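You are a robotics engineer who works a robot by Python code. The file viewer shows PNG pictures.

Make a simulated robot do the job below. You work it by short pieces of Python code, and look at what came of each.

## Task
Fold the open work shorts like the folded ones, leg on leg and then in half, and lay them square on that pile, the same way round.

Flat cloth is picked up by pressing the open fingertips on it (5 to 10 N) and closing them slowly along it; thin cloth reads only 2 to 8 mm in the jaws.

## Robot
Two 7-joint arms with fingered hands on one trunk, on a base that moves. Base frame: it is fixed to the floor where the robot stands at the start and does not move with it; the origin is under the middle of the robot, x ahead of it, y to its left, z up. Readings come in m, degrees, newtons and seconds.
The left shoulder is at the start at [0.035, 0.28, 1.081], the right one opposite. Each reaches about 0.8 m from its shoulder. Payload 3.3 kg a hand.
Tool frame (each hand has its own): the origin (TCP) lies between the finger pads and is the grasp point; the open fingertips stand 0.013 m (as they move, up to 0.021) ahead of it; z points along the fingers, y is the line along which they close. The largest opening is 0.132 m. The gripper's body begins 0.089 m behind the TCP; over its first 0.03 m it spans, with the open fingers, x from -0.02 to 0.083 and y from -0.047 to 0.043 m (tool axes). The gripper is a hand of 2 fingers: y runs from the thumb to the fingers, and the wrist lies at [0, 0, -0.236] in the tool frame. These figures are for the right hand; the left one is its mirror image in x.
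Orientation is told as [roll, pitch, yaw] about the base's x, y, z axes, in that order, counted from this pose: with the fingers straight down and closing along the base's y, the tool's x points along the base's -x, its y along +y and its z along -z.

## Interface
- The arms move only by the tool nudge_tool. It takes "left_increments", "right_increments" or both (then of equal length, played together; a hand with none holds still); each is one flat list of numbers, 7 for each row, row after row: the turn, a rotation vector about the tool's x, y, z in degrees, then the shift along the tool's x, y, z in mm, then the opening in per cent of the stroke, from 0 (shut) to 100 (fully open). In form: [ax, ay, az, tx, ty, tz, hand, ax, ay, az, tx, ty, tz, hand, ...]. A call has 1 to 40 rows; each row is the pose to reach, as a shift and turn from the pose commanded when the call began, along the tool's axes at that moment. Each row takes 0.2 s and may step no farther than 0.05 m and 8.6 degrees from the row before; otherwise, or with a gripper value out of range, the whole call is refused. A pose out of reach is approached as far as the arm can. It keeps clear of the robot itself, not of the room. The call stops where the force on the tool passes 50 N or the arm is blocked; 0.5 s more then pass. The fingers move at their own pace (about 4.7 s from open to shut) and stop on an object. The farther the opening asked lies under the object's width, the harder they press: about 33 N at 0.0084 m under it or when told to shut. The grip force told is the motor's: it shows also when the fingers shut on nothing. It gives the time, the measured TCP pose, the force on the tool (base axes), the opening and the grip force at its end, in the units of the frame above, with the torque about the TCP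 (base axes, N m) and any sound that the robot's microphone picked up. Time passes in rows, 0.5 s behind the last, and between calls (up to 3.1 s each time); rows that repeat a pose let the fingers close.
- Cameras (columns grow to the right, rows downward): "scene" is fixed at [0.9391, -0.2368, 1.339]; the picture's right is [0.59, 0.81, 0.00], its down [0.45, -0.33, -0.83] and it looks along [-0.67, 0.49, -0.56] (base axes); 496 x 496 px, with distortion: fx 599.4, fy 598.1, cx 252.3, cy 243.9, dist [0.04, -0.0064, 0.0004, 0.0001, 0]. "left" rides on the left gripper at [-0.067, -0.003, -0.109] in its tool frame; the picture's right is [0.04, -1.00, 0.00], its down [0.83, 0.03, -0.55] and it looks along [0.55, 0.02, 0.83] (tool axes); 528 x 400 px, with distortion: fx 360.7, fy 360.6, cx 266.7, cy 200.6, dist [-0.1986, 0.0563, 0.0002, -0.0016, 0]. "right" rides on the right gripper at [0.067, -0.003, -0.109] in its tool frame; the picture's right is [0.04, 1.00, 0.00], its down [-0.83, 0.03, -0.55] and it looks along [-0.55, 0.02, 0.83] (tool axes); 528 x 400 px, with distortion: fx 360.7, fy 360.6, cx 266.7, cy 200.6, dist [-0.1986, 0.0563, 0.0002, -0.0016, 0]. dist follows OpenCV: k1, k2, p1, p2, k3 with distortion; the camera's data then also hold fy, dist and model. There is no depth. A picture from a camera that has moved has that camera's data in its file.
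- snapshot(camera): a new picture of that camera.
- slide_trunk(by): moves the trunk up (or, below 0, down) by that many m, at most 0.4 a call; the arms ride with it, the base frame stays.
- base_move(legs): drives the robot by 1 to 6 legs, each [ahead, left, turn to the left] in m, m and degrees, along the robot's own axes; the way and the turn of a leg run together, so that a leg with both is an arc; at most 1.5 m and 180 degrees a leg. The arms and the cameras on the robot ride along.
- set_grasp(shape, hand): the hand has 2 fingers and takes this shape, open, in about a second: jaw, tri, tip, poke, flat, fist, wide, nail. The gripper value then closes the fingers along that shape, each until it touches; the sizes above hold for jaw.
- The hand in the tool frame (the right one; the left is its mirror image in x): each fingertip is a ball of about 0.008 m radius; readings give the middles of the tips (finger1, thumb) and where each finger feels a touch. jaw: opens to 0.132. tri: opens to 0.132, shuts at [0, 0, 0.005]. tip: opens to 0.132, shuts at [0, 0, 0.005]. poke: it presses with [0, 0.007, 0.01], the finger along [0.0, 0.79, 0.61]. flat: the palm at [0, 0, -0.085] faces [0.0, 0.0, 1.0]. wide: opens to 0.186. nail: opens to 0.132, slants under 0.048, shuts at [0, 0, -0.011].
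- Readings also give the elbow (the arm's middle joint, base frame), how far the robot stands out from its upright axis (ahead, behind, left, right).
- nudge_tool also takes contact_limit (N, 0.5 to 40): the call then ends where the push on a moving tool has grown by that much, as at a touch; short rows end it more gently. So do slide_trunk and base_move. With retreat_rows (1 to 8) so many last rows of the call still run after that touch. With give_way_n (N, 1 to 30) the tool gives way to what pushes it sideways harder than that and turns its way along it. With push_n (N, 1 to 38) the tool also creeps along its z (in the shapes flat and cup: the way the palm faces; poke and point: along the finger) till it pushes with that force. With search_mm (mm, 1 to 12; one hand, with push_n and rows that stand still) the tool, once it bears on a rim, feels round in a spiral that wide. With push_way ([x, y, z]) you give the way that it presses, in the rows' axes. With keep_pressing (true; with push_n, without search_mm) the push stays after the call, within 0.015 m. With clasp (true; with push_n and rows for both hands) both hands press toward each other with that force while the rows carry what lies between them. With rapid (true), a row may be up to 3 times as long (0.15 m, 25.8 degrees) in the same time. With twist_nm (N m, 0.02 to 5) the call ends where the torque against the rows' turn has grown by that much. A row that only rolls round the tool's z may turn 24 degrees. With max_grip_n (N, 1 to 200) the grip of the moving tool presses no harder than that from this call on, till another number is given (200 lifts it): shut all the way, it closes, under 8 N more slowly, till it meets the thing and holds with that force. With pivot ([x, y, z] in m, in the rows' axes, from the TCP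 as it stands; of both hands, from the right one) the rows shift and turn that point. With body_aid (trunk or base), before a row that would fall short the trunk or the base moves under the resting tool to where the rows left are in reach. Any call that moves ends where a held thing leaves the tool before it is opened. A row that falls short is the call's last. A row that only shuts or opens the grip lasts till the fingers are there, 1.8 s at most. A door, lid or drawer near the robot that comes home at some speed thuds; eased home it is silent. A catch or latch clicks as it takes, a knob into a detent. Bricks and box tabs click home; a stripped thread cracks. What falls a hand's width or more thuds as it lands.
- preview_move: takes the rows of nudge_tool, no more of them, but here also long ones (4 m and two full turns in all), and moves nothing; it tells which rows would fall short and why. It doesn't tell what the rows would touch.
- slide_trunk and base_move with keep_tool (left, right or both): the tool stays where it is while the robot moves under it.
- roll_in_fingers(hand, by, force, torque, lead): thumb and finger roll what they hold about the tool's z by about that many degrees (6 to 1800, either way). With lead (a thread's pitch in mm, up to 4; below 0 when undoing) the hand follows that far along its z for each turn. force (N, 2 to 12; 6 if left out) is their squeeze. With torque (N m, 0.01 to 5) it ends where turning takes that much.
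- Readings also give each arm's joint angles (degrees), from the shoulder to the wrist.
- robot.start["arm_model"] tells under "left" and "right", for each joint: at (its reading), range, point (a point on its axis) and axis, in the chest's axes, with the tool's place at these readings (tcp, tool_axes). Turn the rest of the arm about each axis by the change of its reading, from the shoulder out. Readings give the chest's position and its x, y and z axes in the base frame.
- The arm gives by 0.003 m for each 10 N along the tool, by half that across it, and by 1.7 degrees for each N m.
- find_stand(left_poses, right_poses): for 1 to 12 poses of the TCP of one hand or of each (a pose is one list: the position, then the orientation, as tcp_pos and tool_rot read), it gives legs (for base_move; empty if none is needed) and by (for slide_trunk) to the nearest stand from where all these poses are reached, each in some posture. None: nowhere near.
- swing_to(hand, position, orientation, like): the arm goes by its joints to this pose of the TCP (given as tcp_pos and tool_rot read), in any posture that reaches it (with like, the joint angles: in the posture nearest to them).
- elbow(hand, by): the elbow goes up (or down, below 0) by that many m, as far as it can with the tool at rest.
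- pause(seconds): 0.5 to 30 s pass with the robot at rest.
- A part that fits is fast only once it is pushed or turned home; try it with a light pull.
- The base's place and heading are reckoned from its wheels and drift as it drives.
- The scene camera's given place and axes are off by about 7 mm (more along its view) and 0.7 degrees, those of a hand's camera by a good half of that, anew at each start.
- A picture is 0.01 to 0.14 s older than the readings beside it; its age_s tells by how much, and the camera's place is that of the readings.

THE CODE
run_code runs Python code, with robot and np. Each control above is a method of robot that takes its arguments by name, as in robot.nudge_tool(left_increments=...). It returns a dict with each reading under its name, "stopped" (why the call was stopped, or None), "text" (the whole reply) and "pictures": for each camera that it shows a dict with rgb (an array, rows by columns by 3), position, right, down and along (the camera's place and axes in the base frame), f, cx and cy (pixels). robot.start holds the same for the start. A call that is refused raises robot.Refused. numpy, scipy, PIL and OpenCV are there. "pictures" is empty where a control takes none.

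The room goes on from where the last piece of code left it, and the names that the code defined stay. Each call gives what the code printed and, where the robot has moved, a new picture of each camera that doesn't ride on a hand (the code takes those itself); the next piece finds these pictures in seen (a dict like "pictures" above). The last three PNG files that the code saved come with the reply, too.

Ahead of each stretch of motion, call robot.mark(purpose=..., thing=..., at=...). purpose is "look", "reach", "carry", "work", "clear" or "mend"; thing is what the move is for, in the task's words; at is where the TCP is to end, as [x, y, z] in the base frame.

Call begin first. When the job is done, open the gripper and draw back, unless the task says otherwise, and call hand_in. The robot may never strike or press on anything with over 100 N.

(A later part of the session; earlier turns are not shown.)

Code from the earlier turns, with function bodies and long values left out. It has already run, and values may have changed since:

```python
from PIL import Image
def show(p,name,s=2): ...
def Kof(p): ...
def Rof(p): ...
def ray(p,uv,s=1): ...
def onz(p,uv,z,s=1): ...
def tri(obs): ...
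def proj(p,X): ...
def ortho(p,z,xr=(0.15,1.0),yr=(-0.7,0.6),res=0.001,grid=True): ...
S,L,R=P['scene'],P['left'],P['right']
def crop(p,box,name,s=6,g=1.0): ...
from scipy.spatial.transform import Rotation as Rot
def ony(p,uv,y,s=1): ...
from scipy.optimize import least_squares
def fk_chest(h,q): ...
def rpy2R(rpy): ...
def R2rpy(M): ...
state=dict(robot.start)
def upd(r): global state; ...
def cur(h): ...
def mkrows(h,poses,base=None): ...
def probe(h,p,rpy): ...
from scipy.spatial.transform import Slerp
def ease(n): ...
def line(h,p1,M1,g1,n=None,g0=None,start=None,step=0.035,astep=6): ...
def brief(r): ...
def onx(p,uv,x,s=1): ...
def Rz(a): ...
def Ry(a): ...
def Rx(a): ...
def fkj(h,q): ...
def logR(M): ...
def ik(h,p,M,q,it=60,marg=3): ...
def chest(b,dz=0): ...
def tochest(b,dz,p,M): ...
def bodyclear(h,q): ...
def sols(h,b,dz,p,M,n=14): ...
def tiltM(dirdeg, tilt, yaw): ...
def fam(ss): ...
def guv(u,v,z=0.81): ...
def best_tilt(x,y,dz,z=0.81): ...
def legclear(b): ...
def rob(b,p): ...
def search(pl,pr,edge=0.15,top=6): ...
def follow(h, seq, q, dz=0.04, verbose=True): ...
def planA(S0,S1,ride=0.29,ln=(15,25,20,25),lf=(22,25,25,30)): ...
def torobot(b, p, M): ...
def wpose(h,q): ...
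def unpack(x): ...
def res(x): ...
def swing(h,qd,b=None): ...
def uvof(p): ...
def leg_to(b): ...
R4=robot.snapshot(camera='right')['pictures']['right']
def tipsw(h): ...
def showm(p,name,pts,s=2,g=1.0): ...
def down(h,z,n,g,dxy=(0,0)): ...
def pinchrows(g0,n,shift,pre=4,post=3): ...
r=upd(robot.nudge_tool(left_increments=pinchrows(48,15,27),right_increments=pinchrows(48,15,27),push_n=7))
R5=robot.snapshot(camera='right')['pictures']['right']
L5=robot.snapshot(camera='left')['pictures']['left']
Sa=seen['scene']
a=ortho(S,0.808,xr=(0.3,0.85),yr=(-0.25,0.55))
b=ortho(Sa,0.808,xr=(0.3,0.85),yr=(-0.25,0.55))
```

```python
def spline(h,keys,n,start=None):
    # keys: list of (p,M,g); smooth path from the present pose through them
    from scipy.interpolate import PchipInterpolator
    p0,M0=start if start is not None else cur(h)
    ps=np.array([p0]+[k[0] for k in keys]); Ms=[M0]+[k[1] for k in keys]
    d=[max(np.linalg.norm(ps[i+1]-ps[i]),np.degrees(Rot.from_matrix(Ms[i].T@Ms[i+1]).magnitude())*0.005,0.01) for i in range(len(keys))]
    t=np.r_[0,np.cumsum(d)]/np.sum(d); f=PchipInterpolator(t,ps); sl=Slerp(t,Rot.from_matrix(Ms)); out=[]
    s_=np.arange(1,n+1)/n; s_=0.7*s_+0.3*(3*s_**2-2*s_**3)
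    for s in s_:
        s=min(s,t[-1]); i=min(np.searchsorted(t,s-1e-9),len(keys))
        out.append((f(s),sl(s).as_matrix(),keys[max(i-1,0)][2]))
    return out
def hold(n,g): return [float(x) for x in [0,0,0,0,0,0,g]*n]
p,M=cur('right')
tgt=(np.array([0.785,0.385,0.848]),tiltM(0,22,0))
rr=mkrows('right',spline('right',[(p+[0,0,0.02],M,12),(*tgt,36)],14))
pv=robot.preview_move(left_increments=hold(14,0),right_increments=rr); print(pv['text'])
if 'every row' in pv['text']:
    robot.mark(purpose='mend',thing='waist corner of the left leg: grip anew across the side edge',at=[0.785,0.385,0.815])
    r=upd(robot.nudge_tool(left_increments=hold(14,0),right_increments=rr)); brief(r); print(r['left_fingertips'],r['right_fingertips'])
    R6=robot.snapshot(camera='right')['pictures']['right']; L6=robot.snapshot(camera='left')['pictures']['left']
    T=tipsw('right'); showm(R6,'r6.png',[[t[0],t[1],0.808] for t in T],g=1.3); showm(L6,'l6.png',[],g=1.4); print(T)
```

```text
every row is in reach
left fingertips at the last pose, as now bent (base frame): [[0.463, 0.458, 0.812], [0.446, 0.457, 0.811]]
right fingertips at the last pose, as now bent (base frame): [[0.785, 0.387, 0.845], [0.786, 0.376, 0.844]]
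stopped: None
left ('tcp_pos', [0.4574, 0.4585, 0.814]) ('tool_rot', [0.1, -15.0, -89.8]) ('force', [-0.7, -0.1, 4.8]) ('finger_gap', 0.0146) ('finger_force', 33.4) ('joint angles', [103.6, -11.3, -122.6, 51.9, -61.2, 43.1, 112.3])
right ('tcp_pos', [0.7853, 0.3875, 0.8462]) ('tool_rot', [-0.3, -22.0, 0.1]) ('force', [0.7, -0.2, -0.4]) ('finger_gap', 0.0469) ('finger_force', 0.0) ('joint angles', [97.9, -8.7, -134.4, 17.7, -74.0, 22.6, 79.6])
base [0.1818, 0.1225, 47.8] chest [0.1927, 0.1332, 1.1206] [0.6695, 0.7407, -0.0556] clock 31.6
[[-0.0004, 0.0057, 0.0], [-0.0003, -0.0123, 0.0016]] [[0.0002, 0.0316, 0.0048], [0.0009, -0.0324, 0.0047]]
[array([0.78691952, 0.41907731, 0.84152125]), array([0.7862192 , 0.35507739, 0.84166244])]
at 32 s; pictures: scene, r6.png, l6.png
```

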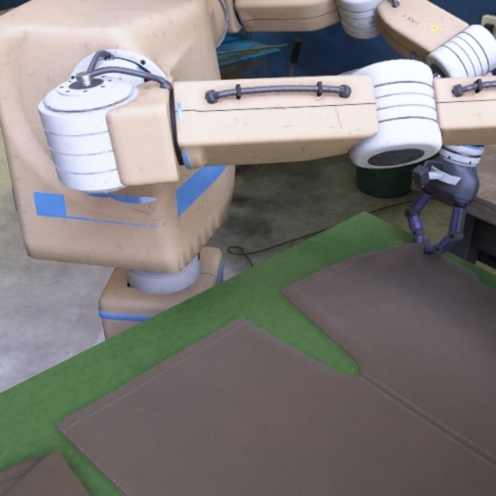

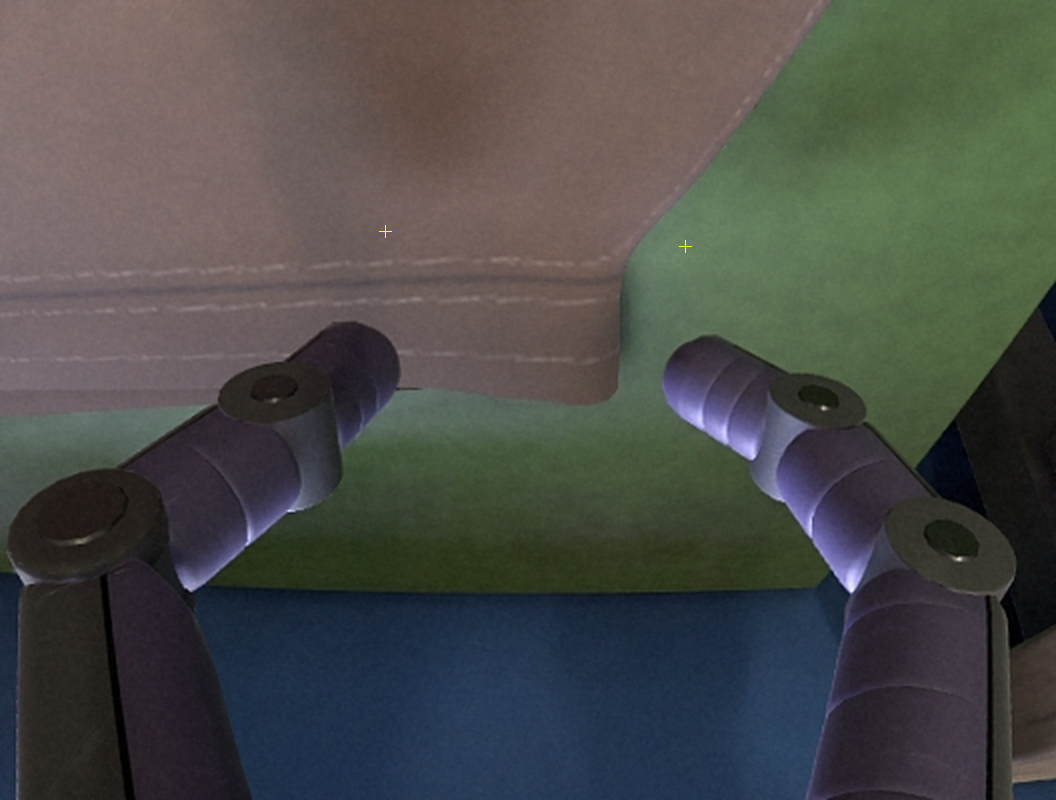

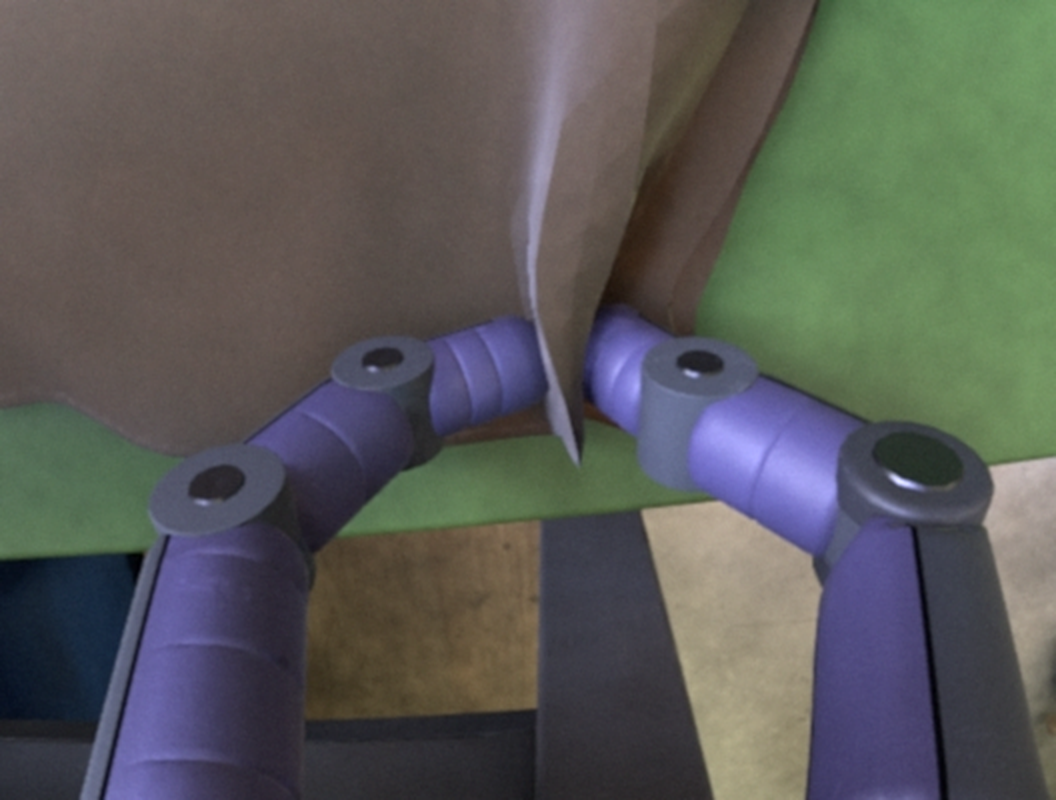

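```python
for uv in [(625,268),(620,350),(600,402),(700,172),(825,5),(400,283),(5,295)]: print(uv,onz(R6,uv,0.808,2).round(3),onz(R6,uv,0.815,2).round(3))
rr=mkrows('right',down('right',0.8145,5,36,(0.003,0.002)))
pv=robot.preview_move(right_increments=rr); print(pv['text'])
if 'every row' in pv['text']:
    r=upd(robot.nudge_tool(right_increments=rr)); brief(r); print(r['right_fingertips'])
    R7=robot.snapshot(camera='right')['pictures']['right']; showm(R7,'r7.png',[],g=1.3)
```

```text
(625, 268) [0.794 0.407 0.808] [0.788 0.406 0.815]
(620, 350) [0.823 0.41  0.808] [0.815 0.408 0.815]
(600, 402) [0.847 0.407 0.808] [0.837 0.406 0.815]
(700, 172) [0.767 0.418 0.808] [0.762 0.416 0.815]
(825, 5) [0.731 0.432 0.808] [0.728 0.429 0.815]
(400, 283) [0.802 0.357 0.808] [0.795 0.358 0.815]
(5, 295) [0.808 0.251 0.808] [0.801 0.259 0.815]
every row is in reach
right fingertips at the last pose, as now bent (base frame): [[0.79, 0.419, 0.81], [0.79, 0.355, 0.81]]
stopped: None
left ('tcp_pos', [0.4573, 0.4586, 0.8141]) ('tool_rot', [0.2, -15.0, -89.8]) ('force', [-0.1, -0.4, 4.0]) ('finger_gap', 0.0146) ('finger_force', 33.6) ('joint angles', [103.6, -11.3, -122.6, 51.8, -61.1, 43.1, 112.3])
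right ('tcp_pos', [0.7887, 0.3899, 0.8156]) ('tool_rot', [-0.4, -22.1, 0.2]) ('force', [0.6, -0.3, 1.6]) ('finger_gap', 0.0471) ('finger_force', 0.0) ('joint angles', [95.7, -9.0, -144.8, 21.6, -65.3, 29.0, 89.1])
base [0.1818, 0.1225, 47.8] chest [0.1925, 0.1331, 1.1208] [0.6695, 0.7407, -0.0553] clock 32.9
[[0.0003, 0.0304, 0.0049], [0.0009, -0.0324, 0.0047]]
at 33 s; pictures: scene, r7.png
```

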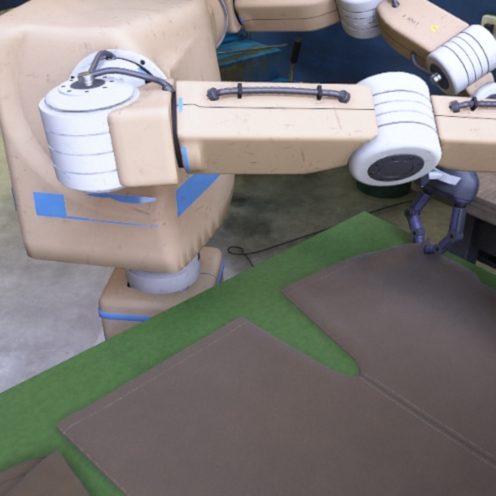

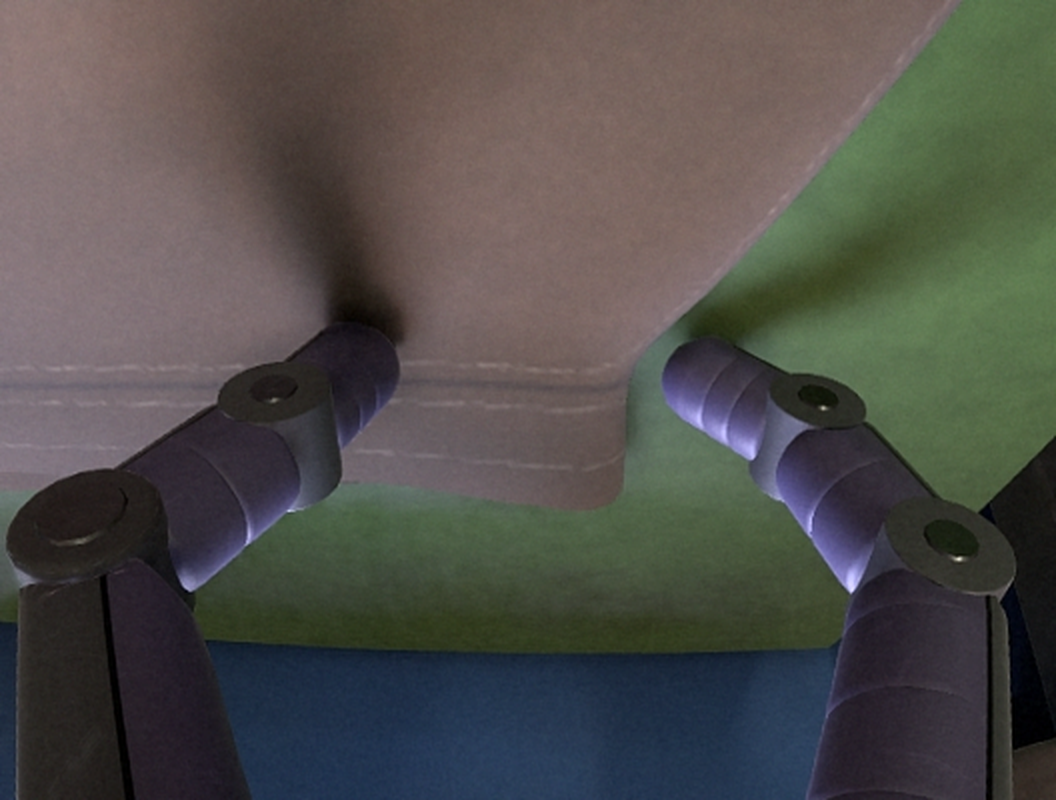

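```python
rows=[]
for i in range(4): rows+=[-1.5*min(1,(i+1)/2),0,0,0,0,0,36]
n=11
for i in range(1,n+1): rows+=[-1.5,0,0,0,-21*min(1,i/9),0,36*(1-i/n)]
for i in range(2): rows+=[-1.5,0,0,0,-21,0,0]
r=upd(robot.nudge_tool(right_increments=[float(x) for x in rows],push_n=8)); brief(r); print(r['right_fingertips'])
R8=robot.snapshot(camera='right')['pictures']['right']; showm(R8,'r8.png',[],g=1.3)
```

```text
stopped: None
left ('tcp_pos', [0.4572, 0.4586, 0.8141]) ('tool_rot', [0.2, -15.0, -89.8]) ('force', [0.2, -0.3, 3.7]) ('finger_gap', 0.0146) ('finger_force', 32.4) ('joint angles', [103.6, -11.4, -122.8, 51.7, -61.1, 43.3, 112.2])
right ('tcp_pos', [0.79, 0.369, 0.8121]) ('tool_rot', [1.6, -22.3, -0.1]) ('force', [-0.7, 1.6, 10.3]) ('finger_gap', 0.0152) ('finger_force', 32.7) ('joint angles', [99.8, 5.5, -123.0, 44.7, -69.2, 5.0, 90.1])
base [0.1818, 0.1225, 47.8] chest [0.192, 0.1329, 1.1208] [0.6695, 0.7408, -0.0549] clock 36.5
[[-0.0001, 0.0105, 0.0016], [0.0001, -0.0068, 0.0008]]
at 37 s; pictures: scene, r8.png
```

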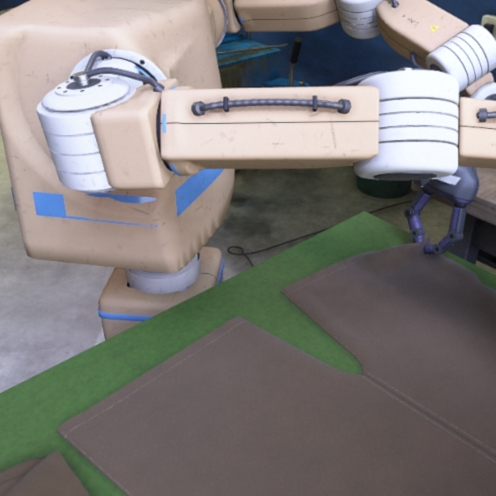

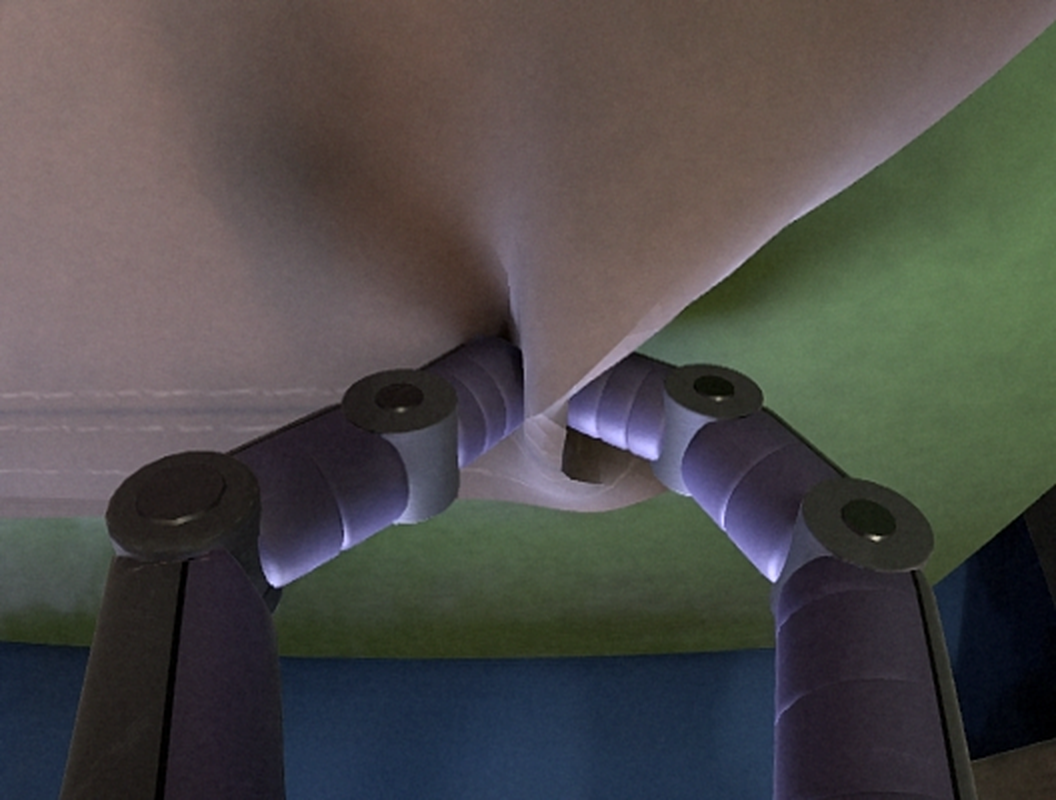

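```python
Sb=seen['scene']
st0=robot.start
def tw(st,h): 
    return [np.array(st[h+'_tcp_pos'])+rpy2R(st[h+'_tool_rot'])@np.array(t) for t in st[h+'_fingertips']]
Lt=tw(st0,'left');Rt=tw(st0,'right')
obs=[((112,840),[0.435,-0.151,0.809],1),((487,634),[0.412,0.127,0.806],1),((730,764),[0.598,0.175,0.806],1),((565,595),[0.411,0.196,0.806],1),((800,457),[0.386,0.475,0.81],1),
 ((113,902),[0.492,-0.169,0.832],1),((856,210),Lt[0],1),((707,259),Lt[1],1),((240,296),Rt[0],1)]
def corr(p,x):
    q=dict(p);Rm=Rot.from_rotvec(x[3:]).as_matrix()
    q['position']=np.array(p['position'])+x[:3]
    for k in('right','down','along'):q[k]=Rm@np.array(p[k])
    return q
def rs(x):
    q=corr(S,x);e=[(proj(q,X)[0]-((np.array(uv)+.5)/2-.5))/1.5 for uv,X,w in obs]
    return np.r_[np.ravel(e),x[:3]/0.007,x[3:]/0.012]
xs_=least_squares(rs,np.zeros(6)).x; print(xs_[:3],np.degrees(xs_[3:]),(rs(xs_)*1.5).round(1))
def SC(p): return corr(p,xs_)
Image.fromarray(ortho(SC(Sb),0.806,xr=(0.3,0.85),yr=(-0.25,0.55),res=0.0007)).save('cmp.png')
show(Sb,'s.png')
```

```text
[-0.00028775 -0.00771462  0.00823041] [ 0.13937389  0.74208074 -0.45273783] [-0.5  1.4  0.2 -0.5 -0.1 -1.8 -0.7  0.2  0.3 -0.9 -1.4 -1.   1.   0.6
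  1.4 -0.1 -0.1  1.8 -0.1 -1.7  1.8  0.3  1.6 -1. ]
at 37 s; pictures: cmp.png, s.png
```

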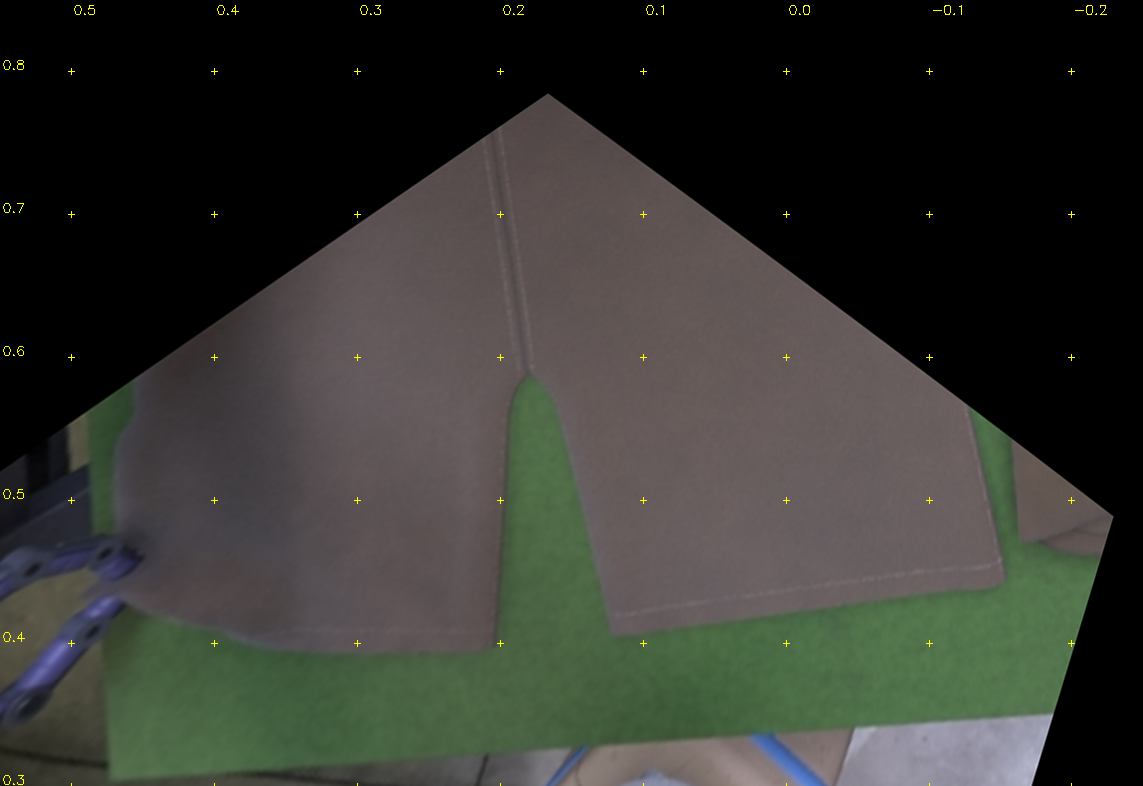

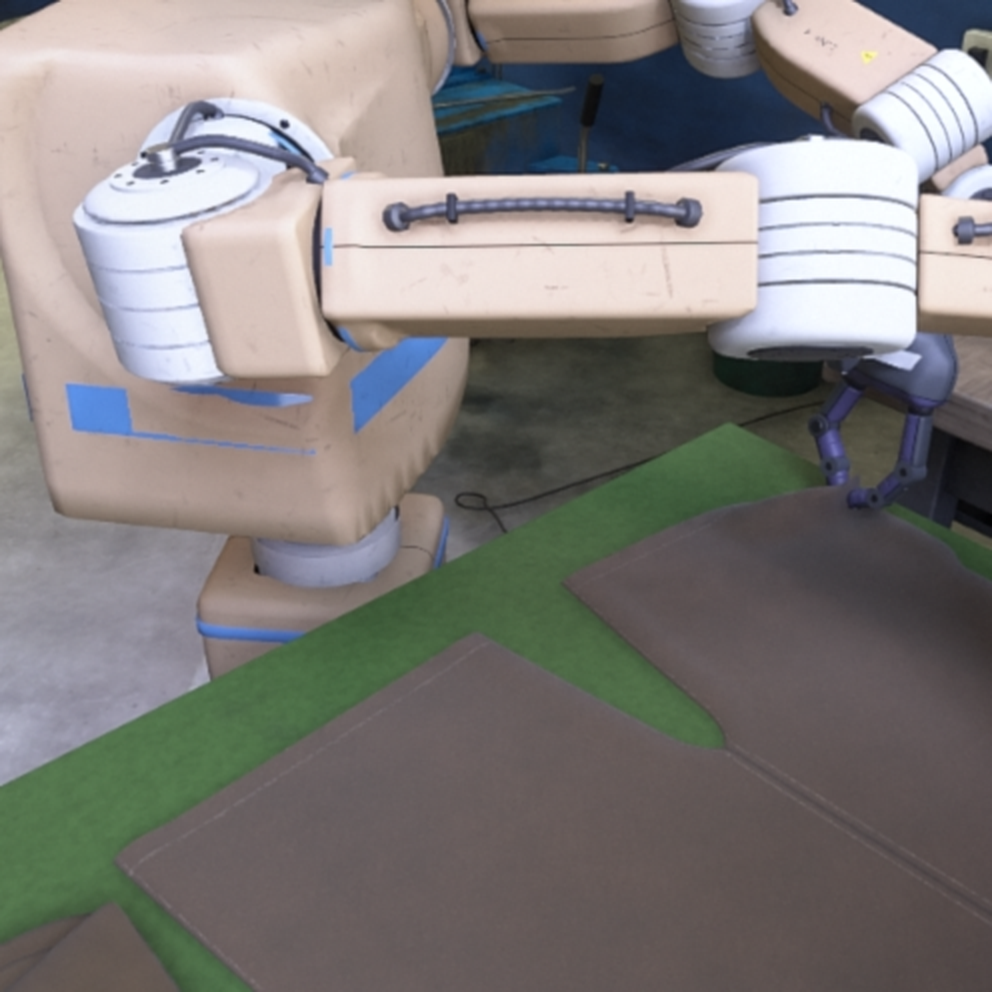

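```python
G0=np.array([0.4047,0.156]);GA=7.8;ZC=0.806
print(uvof(cur('left')[0]),uvof(cur('right')[0]))
search([guv(0.075,-0.29)],[guv(0.42,-0.16)],edge=0.14)
b0=tuple(state['robot x, y, heading']);a=np.radians(GA);yn=-90+GA
ride=0.25
Sr=(b0[0]+ride*np.sin(a)*0.3,b0[1]-ride,b0[2])
def mk(S1):
    Ls=[('now',b0,*cur('left')),('a1',b0,guv(0.085,0.26,ZC+0.12),tiltM(yn,22,yn)),('A',b0,guv(0.08,0.14,ZC+0.245),tiltM(yn,28,yn)),('ride',Sr,guv(0.08,0.14-ride,ZC+0.245),tiltM(yn,28,yn)),
        ('turn',S1,guv(0.08,0.14-ride,ZC+0.245),tiltM(yn,28,yn)),('mid',S1,guv(0.078,-0.23,ZC+0.16),tiltM(yn,18,yn)),('end',S1,guv(0.075,-0.285,ZC+0.04),tiltM(yn,20,yn))]
    Rs=[('now',b0,*cur('right')),('a1',b0,guv(0.415,0.15,ZC+0.06),tiltM(15,22,4)),('A',b0,guv(0.418,0.12,ZC+0.11),tiltM(30,28,GA)),('ride',Sr,guv(0.418,0.12-ride,ZC+0.11),tiltM(30,28,GA)),
        ('turn',S1,guv(0.418,0.12-ride,ZC+0.11),tiltM(30,28,GA)),('end',S1,guv(0.42,-0.16,ZC+0.035),tiltM(50,36,GA))]
    return Ls,Rs
for S1 in [(0.203,-0.16,36),(0.2,-0.14,32)]:
    print(S1,Sr,legclear(S1));Ls,Rs=mk(S1)
    follow('left',Ls,np.radians(state['left_joint angles']));follow('right',Rs,np.radians(state['right_joint angles']))
```

```text
[0.093 0.293] [0.411 0.159]
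    [ 0.207 -0.2   40.   ] [25.] [25.]
    [ 0.205 -0.175 35.   ] [24.] [26.]
    [ 0.203 -0.15  30.   ] [23.] [26.]
    [ 0.202 -0.125 25.   ] [23.] [28.]
    [ 0.2 -0.1 25. ] [28.] [24.]
    [ 0.198 -0.075 20.   ] [28.] [28.]
(0.203, -0.16, 36) (np.float64(0.19197866793257282), -0.1275, 47.8) 0.06644060060367774
   left now [0.434 0.022] [ 103.  -13. -124.   49.  -61.   45.  112.] err 0.000 clear 0.040
   left a1 [0.407 0.002] [ 114.   -6. -110.   58.  -70.   49.  121.] err 0.000 clear 0.048
   left A [ 0.326 -0.087] [128. -15. -98.  54. -75.  60. 132.] err 0.000 clear 0.018
   left ride [ 0.343 -0.103] [ 131.  -20. -111.   48.  -60.   72.  138.] err 0.000 clear 0.004
   left turn [0.367 0.002] [125.   6. -96.  73. -73.  52. 142.] err 0.000 clear 0.074
   left mid [ 0.309 -0.102] [120. -15. -93.  74. -69.  35. 160.] err 0.000 clear 0.020
   left end [ 0.28 -0.15] [101. -20. -97.  75. -62.  16. 161.] err 0.008 clear 0.018
   right now [ 0.591 -0.285] [  99.    4. -124.   42.  -69.    6.   89.] err 0.000 clear 0.086
   right a1 [ 0.589 -0.294] [ 108.   13. -120.   56.  -70.    5.   87.] err 0.000 clear 0.105
   right A [ 0.572 -0.319] [ 116.   30. -115.   81.  -69.   -5.   91.] err 0.000 clear 0.138
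   right ride [ 0.59  -0.335] [ 115.   29. -117.   74.  -67.   -2.   85.] err 0.000 clear 0.137
   right turn [ 0.656 -0.175] [ 106.   -8. -128.   25.  -61.   21.   71.] err 0.000 clear 0.052
   right end [ 0.643 -0.202] [  97.   22. -108.   65.  -46.   -8.   73.] err 0.000 clear 0.125
(0.2, -0.14, 32) (np.float64(0.19197866793257282), -0.1275, 47.8) 0.08509908905123675
   left now [0.434 0.022] [ 103.  -13. -124.   49.  -61.   45.  112.] err 0.000 clear 0.040
   left a1 [0.407 0.002] [ 114.   -6. -110.   58.  -70.   49.  121.] err 0.000 clear 0.048
   left A [ 0.326 -0.087] [128. -15. -98.  54. -75.  60. 132.] err 0.000 clear 0.018
   left ride [ 0.343 -0.103] [ 131.  -20. -111.   48.  -60.   72.  138.] err 0.000 clear 0.004
   left turn [0.358 0.009] [123.  10. -89.  80. -75.  45. 150.] err 0.000 clear 0.086
   left mid [ 0.307 -0.099] [119. -13. -90.  77. -70.  32. 165.] err 0.000 clear 0.025
   left end [ 0.282 -0.148] [100. -20. -96.  75. -63.  14. 165.] err 0.005 clear 0.018
   right now [ 0.591 -0.285] [  99.    4. -124.   42.  -69.    6.   89.] err 0.000 clear 0.086
   right a1 [ 0.589 -0.294] [ 108.   13. -120.   56.  -70.    5.   87.] err 0.000 clear 0.105
   right A [ 0.572 -0.319] [ 116.   30. -115.   81.  -69.   -5.   91.] err 0.000 clear 0.138
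   right ride [ 0.59  -0.335] [ 115.   29. -117.   74.  -67.   -2.   85.] err 0.000 clear 0.137
   right turn [ 0.658 -0.147] [ 104.  -14. -137.   19.  -57.   31.   73.] err 0.000 clear 0.040
   right end [ 0.648 -0.176] [ 93.  19. -98.  59. -49. -10.  63.] err 0.000 clear 0.119
at 37 s; pictures: none, as the robot has not moved
```

```python
kl=[(guv(0.086,0.268,ZC+0.11),tiltM(yn-4,21,yn-4),0),(guv(0.082,0.215,ZC+0.19),tiltM(yn-2,26,yn-2),0),(guv(0.08,0.145,ZC+0.24),tiltM(yn,29,yn),0)]
kr=[(guv(0.414,0.153,ZC+0.05),tiltM(10,23,3),0),(guv(0.416,0.14,ZC+0.085),tiltM(20,26,6),0),(guv(0.418,0.12,ZC+0.112),tiltM(30,30,GA),0)]
lr=mkrows('left',spline('left',kl,14));rr=mkrows('right',spline('right',kr,14))
pv=robot.preview_move(left_increments=lr,right_increments=rr); print(pv['text'])
def snaps(tag,g=1.3):
    global RR,LL
    RR=robot.snapshot(camera='right')['pictures']['right']; LL=robot.snapshot(camera='left')['pictures']['left']
    PIC[tag]=(LL,RR); showm(LL,'l_%s.png'%tag,[],g=g); showm(RR,'r_%s.png'%tag,[],g=g)
PIC={}
if 'every row' in pv['text']:
    robot.mark(purpose='work',thing='fold the left leg over onto the right leg',at=[float(v) for v in guv(0.075,-0.285,0.84)])
    r=upd(robot.nudge_tool(left_increments=lr,right_increments=rr)); brief(r); print(r['left_fingertips'],r['right_fingertips'])
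    snaps('A')
```

```text
every row is in reach
left fingertips at the last pose, as now bent (base frame): [[0.47, 0.31, 1.045], [0.453, 0.307, 1.043]]
right fingertips at the last pose, as now bent (base frame): [[0.803, 0.339, 0.914], [0.805, 0.323, 0.911]]
stopped: None
left ('tcp_pos', [0.465, 0.3099, 1.0449]) ('tool_rot', [-0.1, -29.0, -82.3]) ('force', [0.8, 0.1, -0.9]) ('finger_gap', 0.0146) ('finger_force', 32.8) ('joint angles', [126.9, -10.9, -98.0, 60.8, -69.2, 59.4, 137.2])
right ('tcp_pos', [0.804, 0.329, 0.9137]) ('tool_rot', [12.2, -27.0, 5.0]) ('force', [-0.2, 0.1, -0.9]) ('finger_gap', 0.0119) ('finger_force', 15.1) ('joint angles', [115.4, 31.5, -113.6, 85.1, -69.8, -8.0, 92.4])
base [0.1818, 0.1225, 47.8] chest [0.1935, 0.1321, 1.1206] [0.6695, 0.7408, -0.0554] clock 40.3
[[0.0001, 0.0048, -0.0001], [0.0002, -0.0117, 0.0021]] [[-0.0007, 0.0098, 0.0027], [0.0004, -0.0087, 0.0024]]
at 41 s; pictures: scene, l_A.png, r_A.png
```

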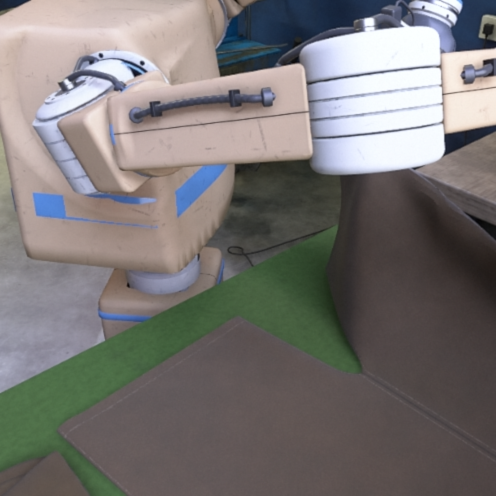

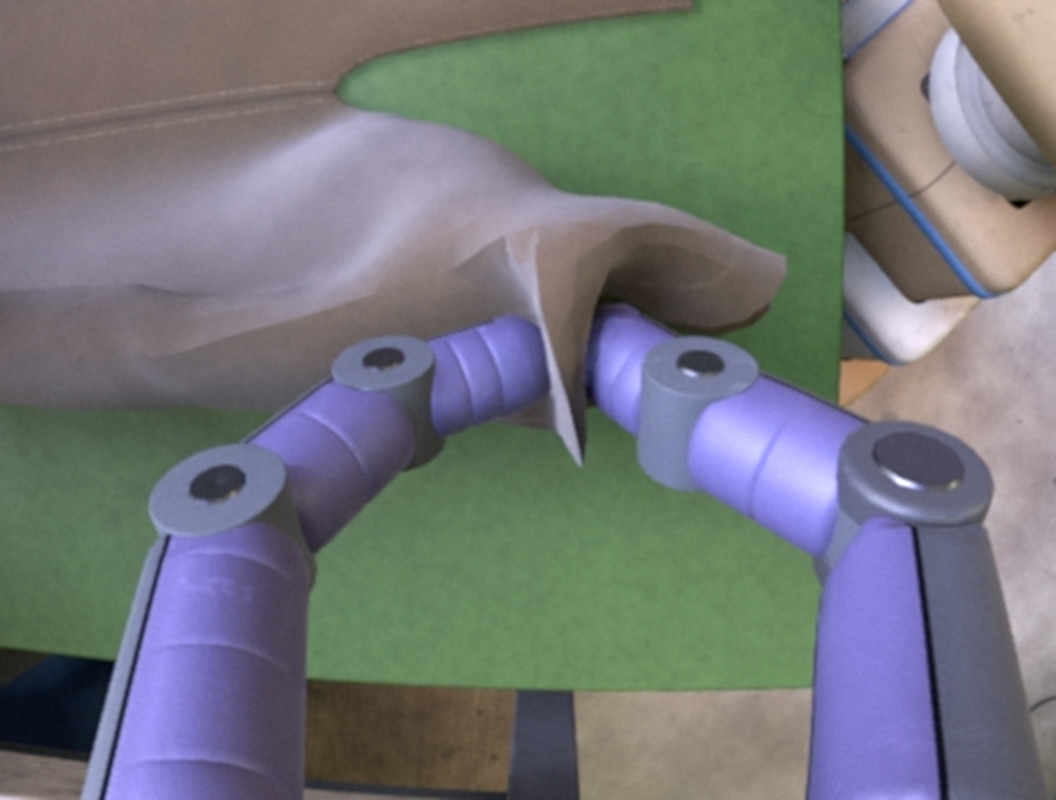

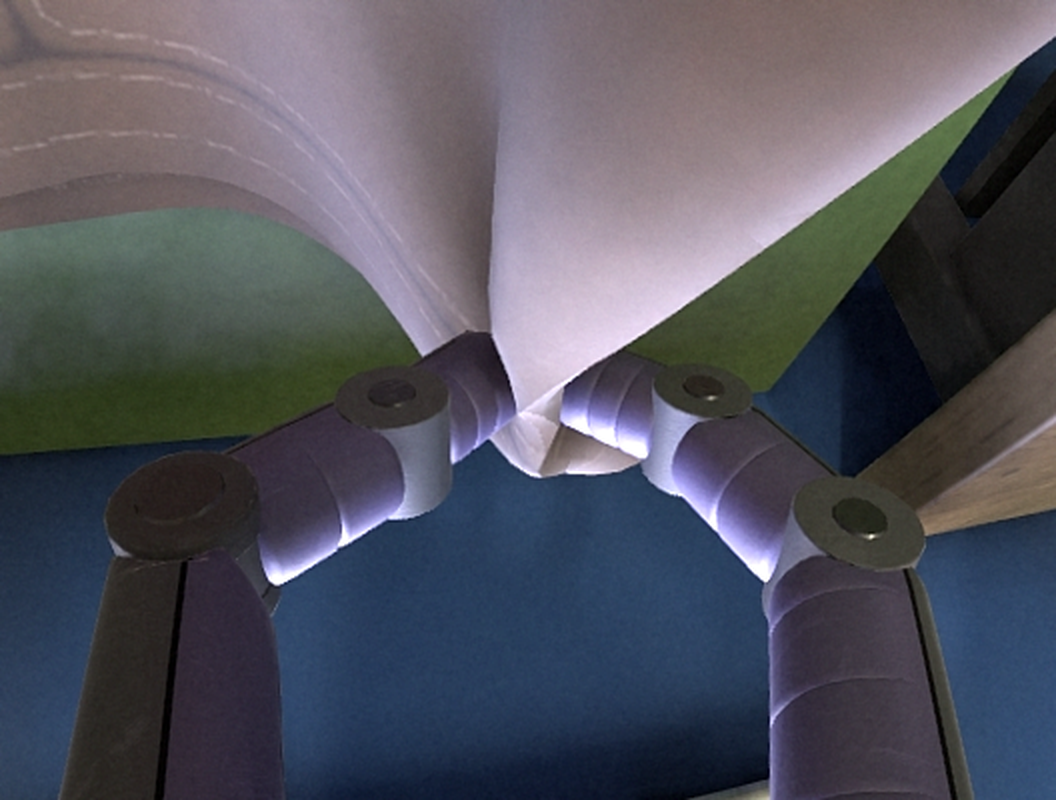

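```python
c=state['robot x, y, heading']
lg=leg_to((c[0]+0.022,c[1]-0.25,c[2]));print(lg)
r=upd(robot.base_move(legs=[lg])); brief(r); print(uvof(cur('left')[0]),uvof(cur('right')[0]))
snaps('B')
```

```text
[-0.17042329610658172, -0.1842278484490561, 0.0]
stopped: None
left ('tcp_pos', [0.4863, 0.0557, 1.0448]) ('tool_rot', [-0.1, -28.9, -82.4]) ('force', [0.6, 0.1, -1.1]) ('finger_gap', 0.0146) ('finger_force', 32.7) ('joint angles', [126.9, -11.0, -98.0, 60.8, -69.2, 59.4, 137.2])
right ('tcp_pos', [0.8254, 0.074, 0.9134]) ('tool_rot', [12.3, -27.0, 5.0]) ('force', [-0.2, -0.1, -1.2]) ('finger_gap', 0.0119) ('finger_force', 14.6) ('joint angles', [115.4, 31.6, -113.6, 85.3, -69.8, -8.1, 92.4])
base [0.2009, -0.131, 47.8] chest [0.2145, -0.1215, 1.1206] [0.6705, 0.7398, -0.0552] clock 46.4
[ 0.067 -0.11 ] [ 0.406 -0.138]
at 47 s; pictures: scene, l_B.png, r_B.png
```

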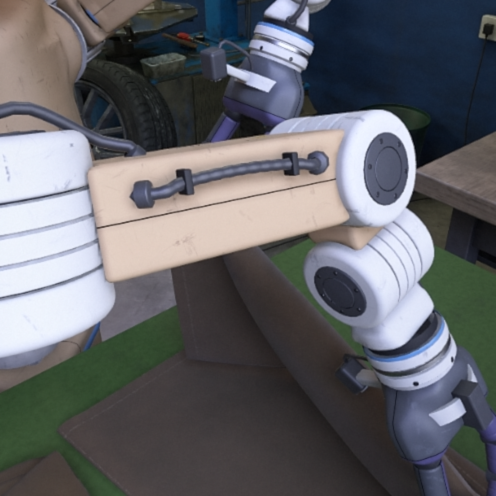

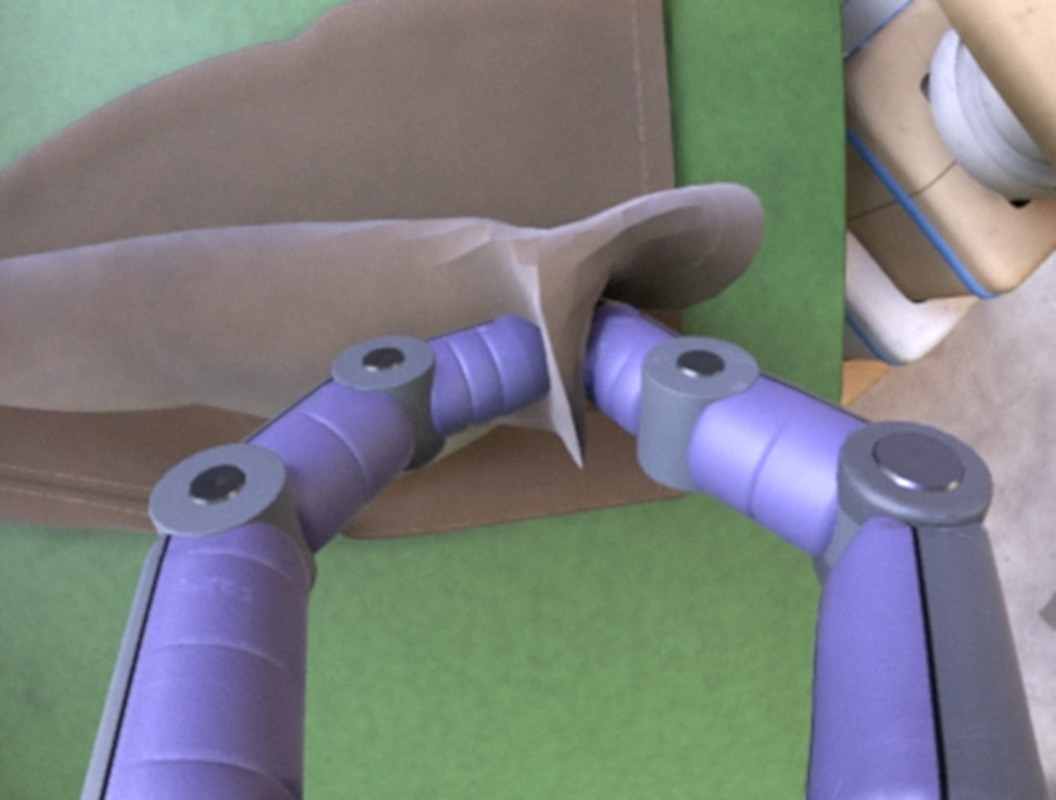

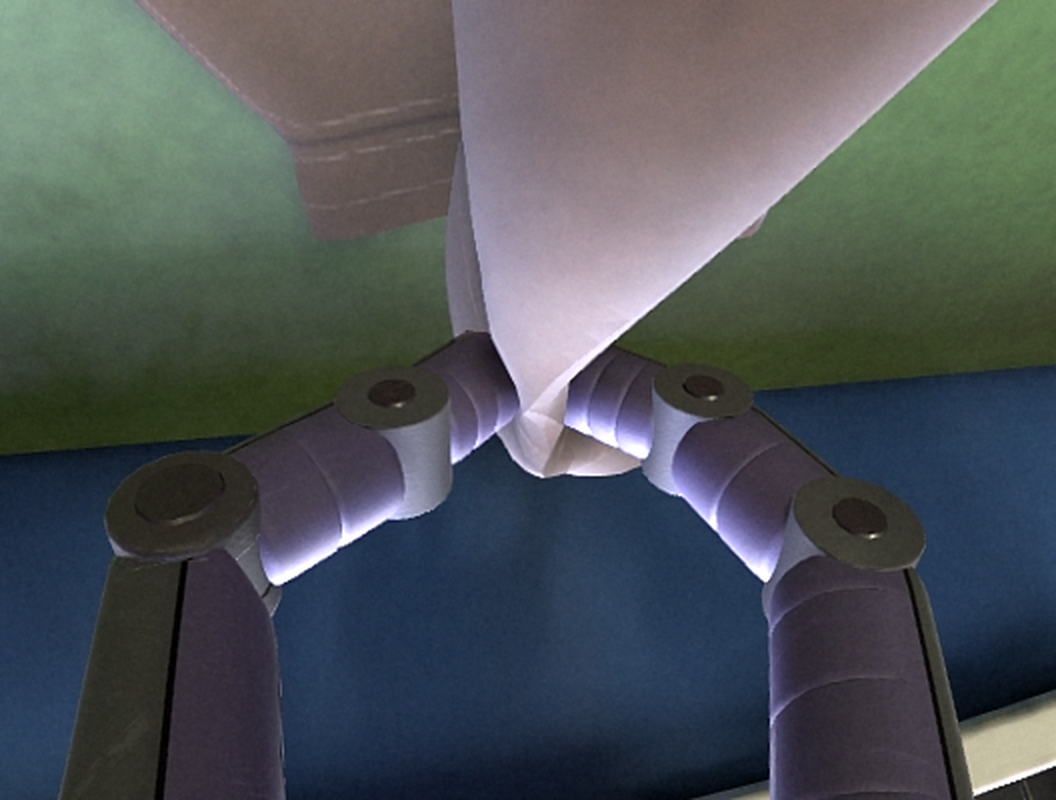

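```python
lg=leg_to((0.203,-0.14,33));print(lg)
r=upd(robot.base_move(legs=[lg],keep_tool='both')); brief(r); print(uvof(cur('left')[0]),uvof(cur('right')[0]))
LB,RB=PIC['B']
for nm,p_,uv in [('wb seam corner',RB,(290,145)),('wb top corner',RB,(315,240)),('side',RB,(140,0)),('notch',LB,(298,38)),('hem',LB,(662,0)),('hem',LB,(673,183)),('inner hem L',LB,(690,491)),('crotch',LB,(343,537)),('fold',LB,(5,520))]:
    p=onz(p_,uv,0.808,2);print(nm,p.round(3),uvof(p))
```

```text
[-0.0042456423100627905, -0.008237779660592779, -14.799999999999997]
stopped: None
left ('tcp_pos', [0.486, 0.0543, 1.0446]) ('tool_rot', [-0.1, -29.0, -83.0]) ('force', [0.6, 0.1, -0.7]) ('finger_gap', 0.0146) ('finger_force', 33.5) ('joint angles', [119.6, 13.5, -83.5, 87.5, -75.9, 42.3, 152.8])
right ('tcp_pos', [0.8258, 0.0713, 0.9139]) ('tool_rot', [12.3, -27.1, 4.4]) ('force', [-0.5, 0.0, -1.3]) ('finger_gap', 0.0119) ('finger_force', 15.3) ('joint angles', [108.7, 1.6, -113.1, 48.8, -64.2, 3.3, 75.9])
base [0.2043, -0.1428, 32.6] chest [0.218, -0.1318, 1.1206] [0.8407, 0.5386, -0.0556] clock 51.0
[ 0.067 -0.112] [ 0.406 -0.141]
wb seam corner [0.865 0.029 0.808] [ 0.438 -0.188]
wb top corner [0.905 0.036 0.808] [ 0.48  -0.187]
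side [ 0.819 -0.005  0.808] [ 0.389 -0.216]
notch [ 0.63  -0.099  0.808] [ 0.189 -0.283]
hem [ 0.442 -0.134  0.808] [-0.002 -0.293]
hem [ 0.429 -0.037  0.808] [-0.002 -0.195]
inner hem L [0.404 0.118 0.808] [-0.006 -0.037]
crotch [0.582 0.161 0.808] [ 0.176 -0.019]
fold [0.79  0.18  0.808] [ 0.385 -0.029]
at 51 s; pictures: scene
```

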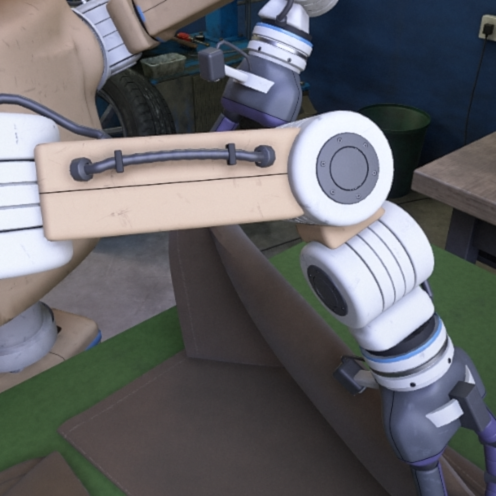

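```python
Sc=seen['scene']; snaps('C',g=1.6)
crop(Sc,(40,200,496,496),'c1.png',3,2.0)
for uv in [(185,358),(290,368),(58,430)]:
    p=onz(SC(Sc),uv,0.808);print(uv,p.round(3),uvof(p))
```

```text
(185, 358) [0.436 0.018 0.808] [ 0.012 -0.141]
(290, 368) [0.529 0.114 0.808] [ 0.118 -0.059]
(58, 430) [ 0.448 -0.153  0.808] [ 0.001 -0.312]
at 51 s; pictures: l_C.png, r_C.png, c1.png
```

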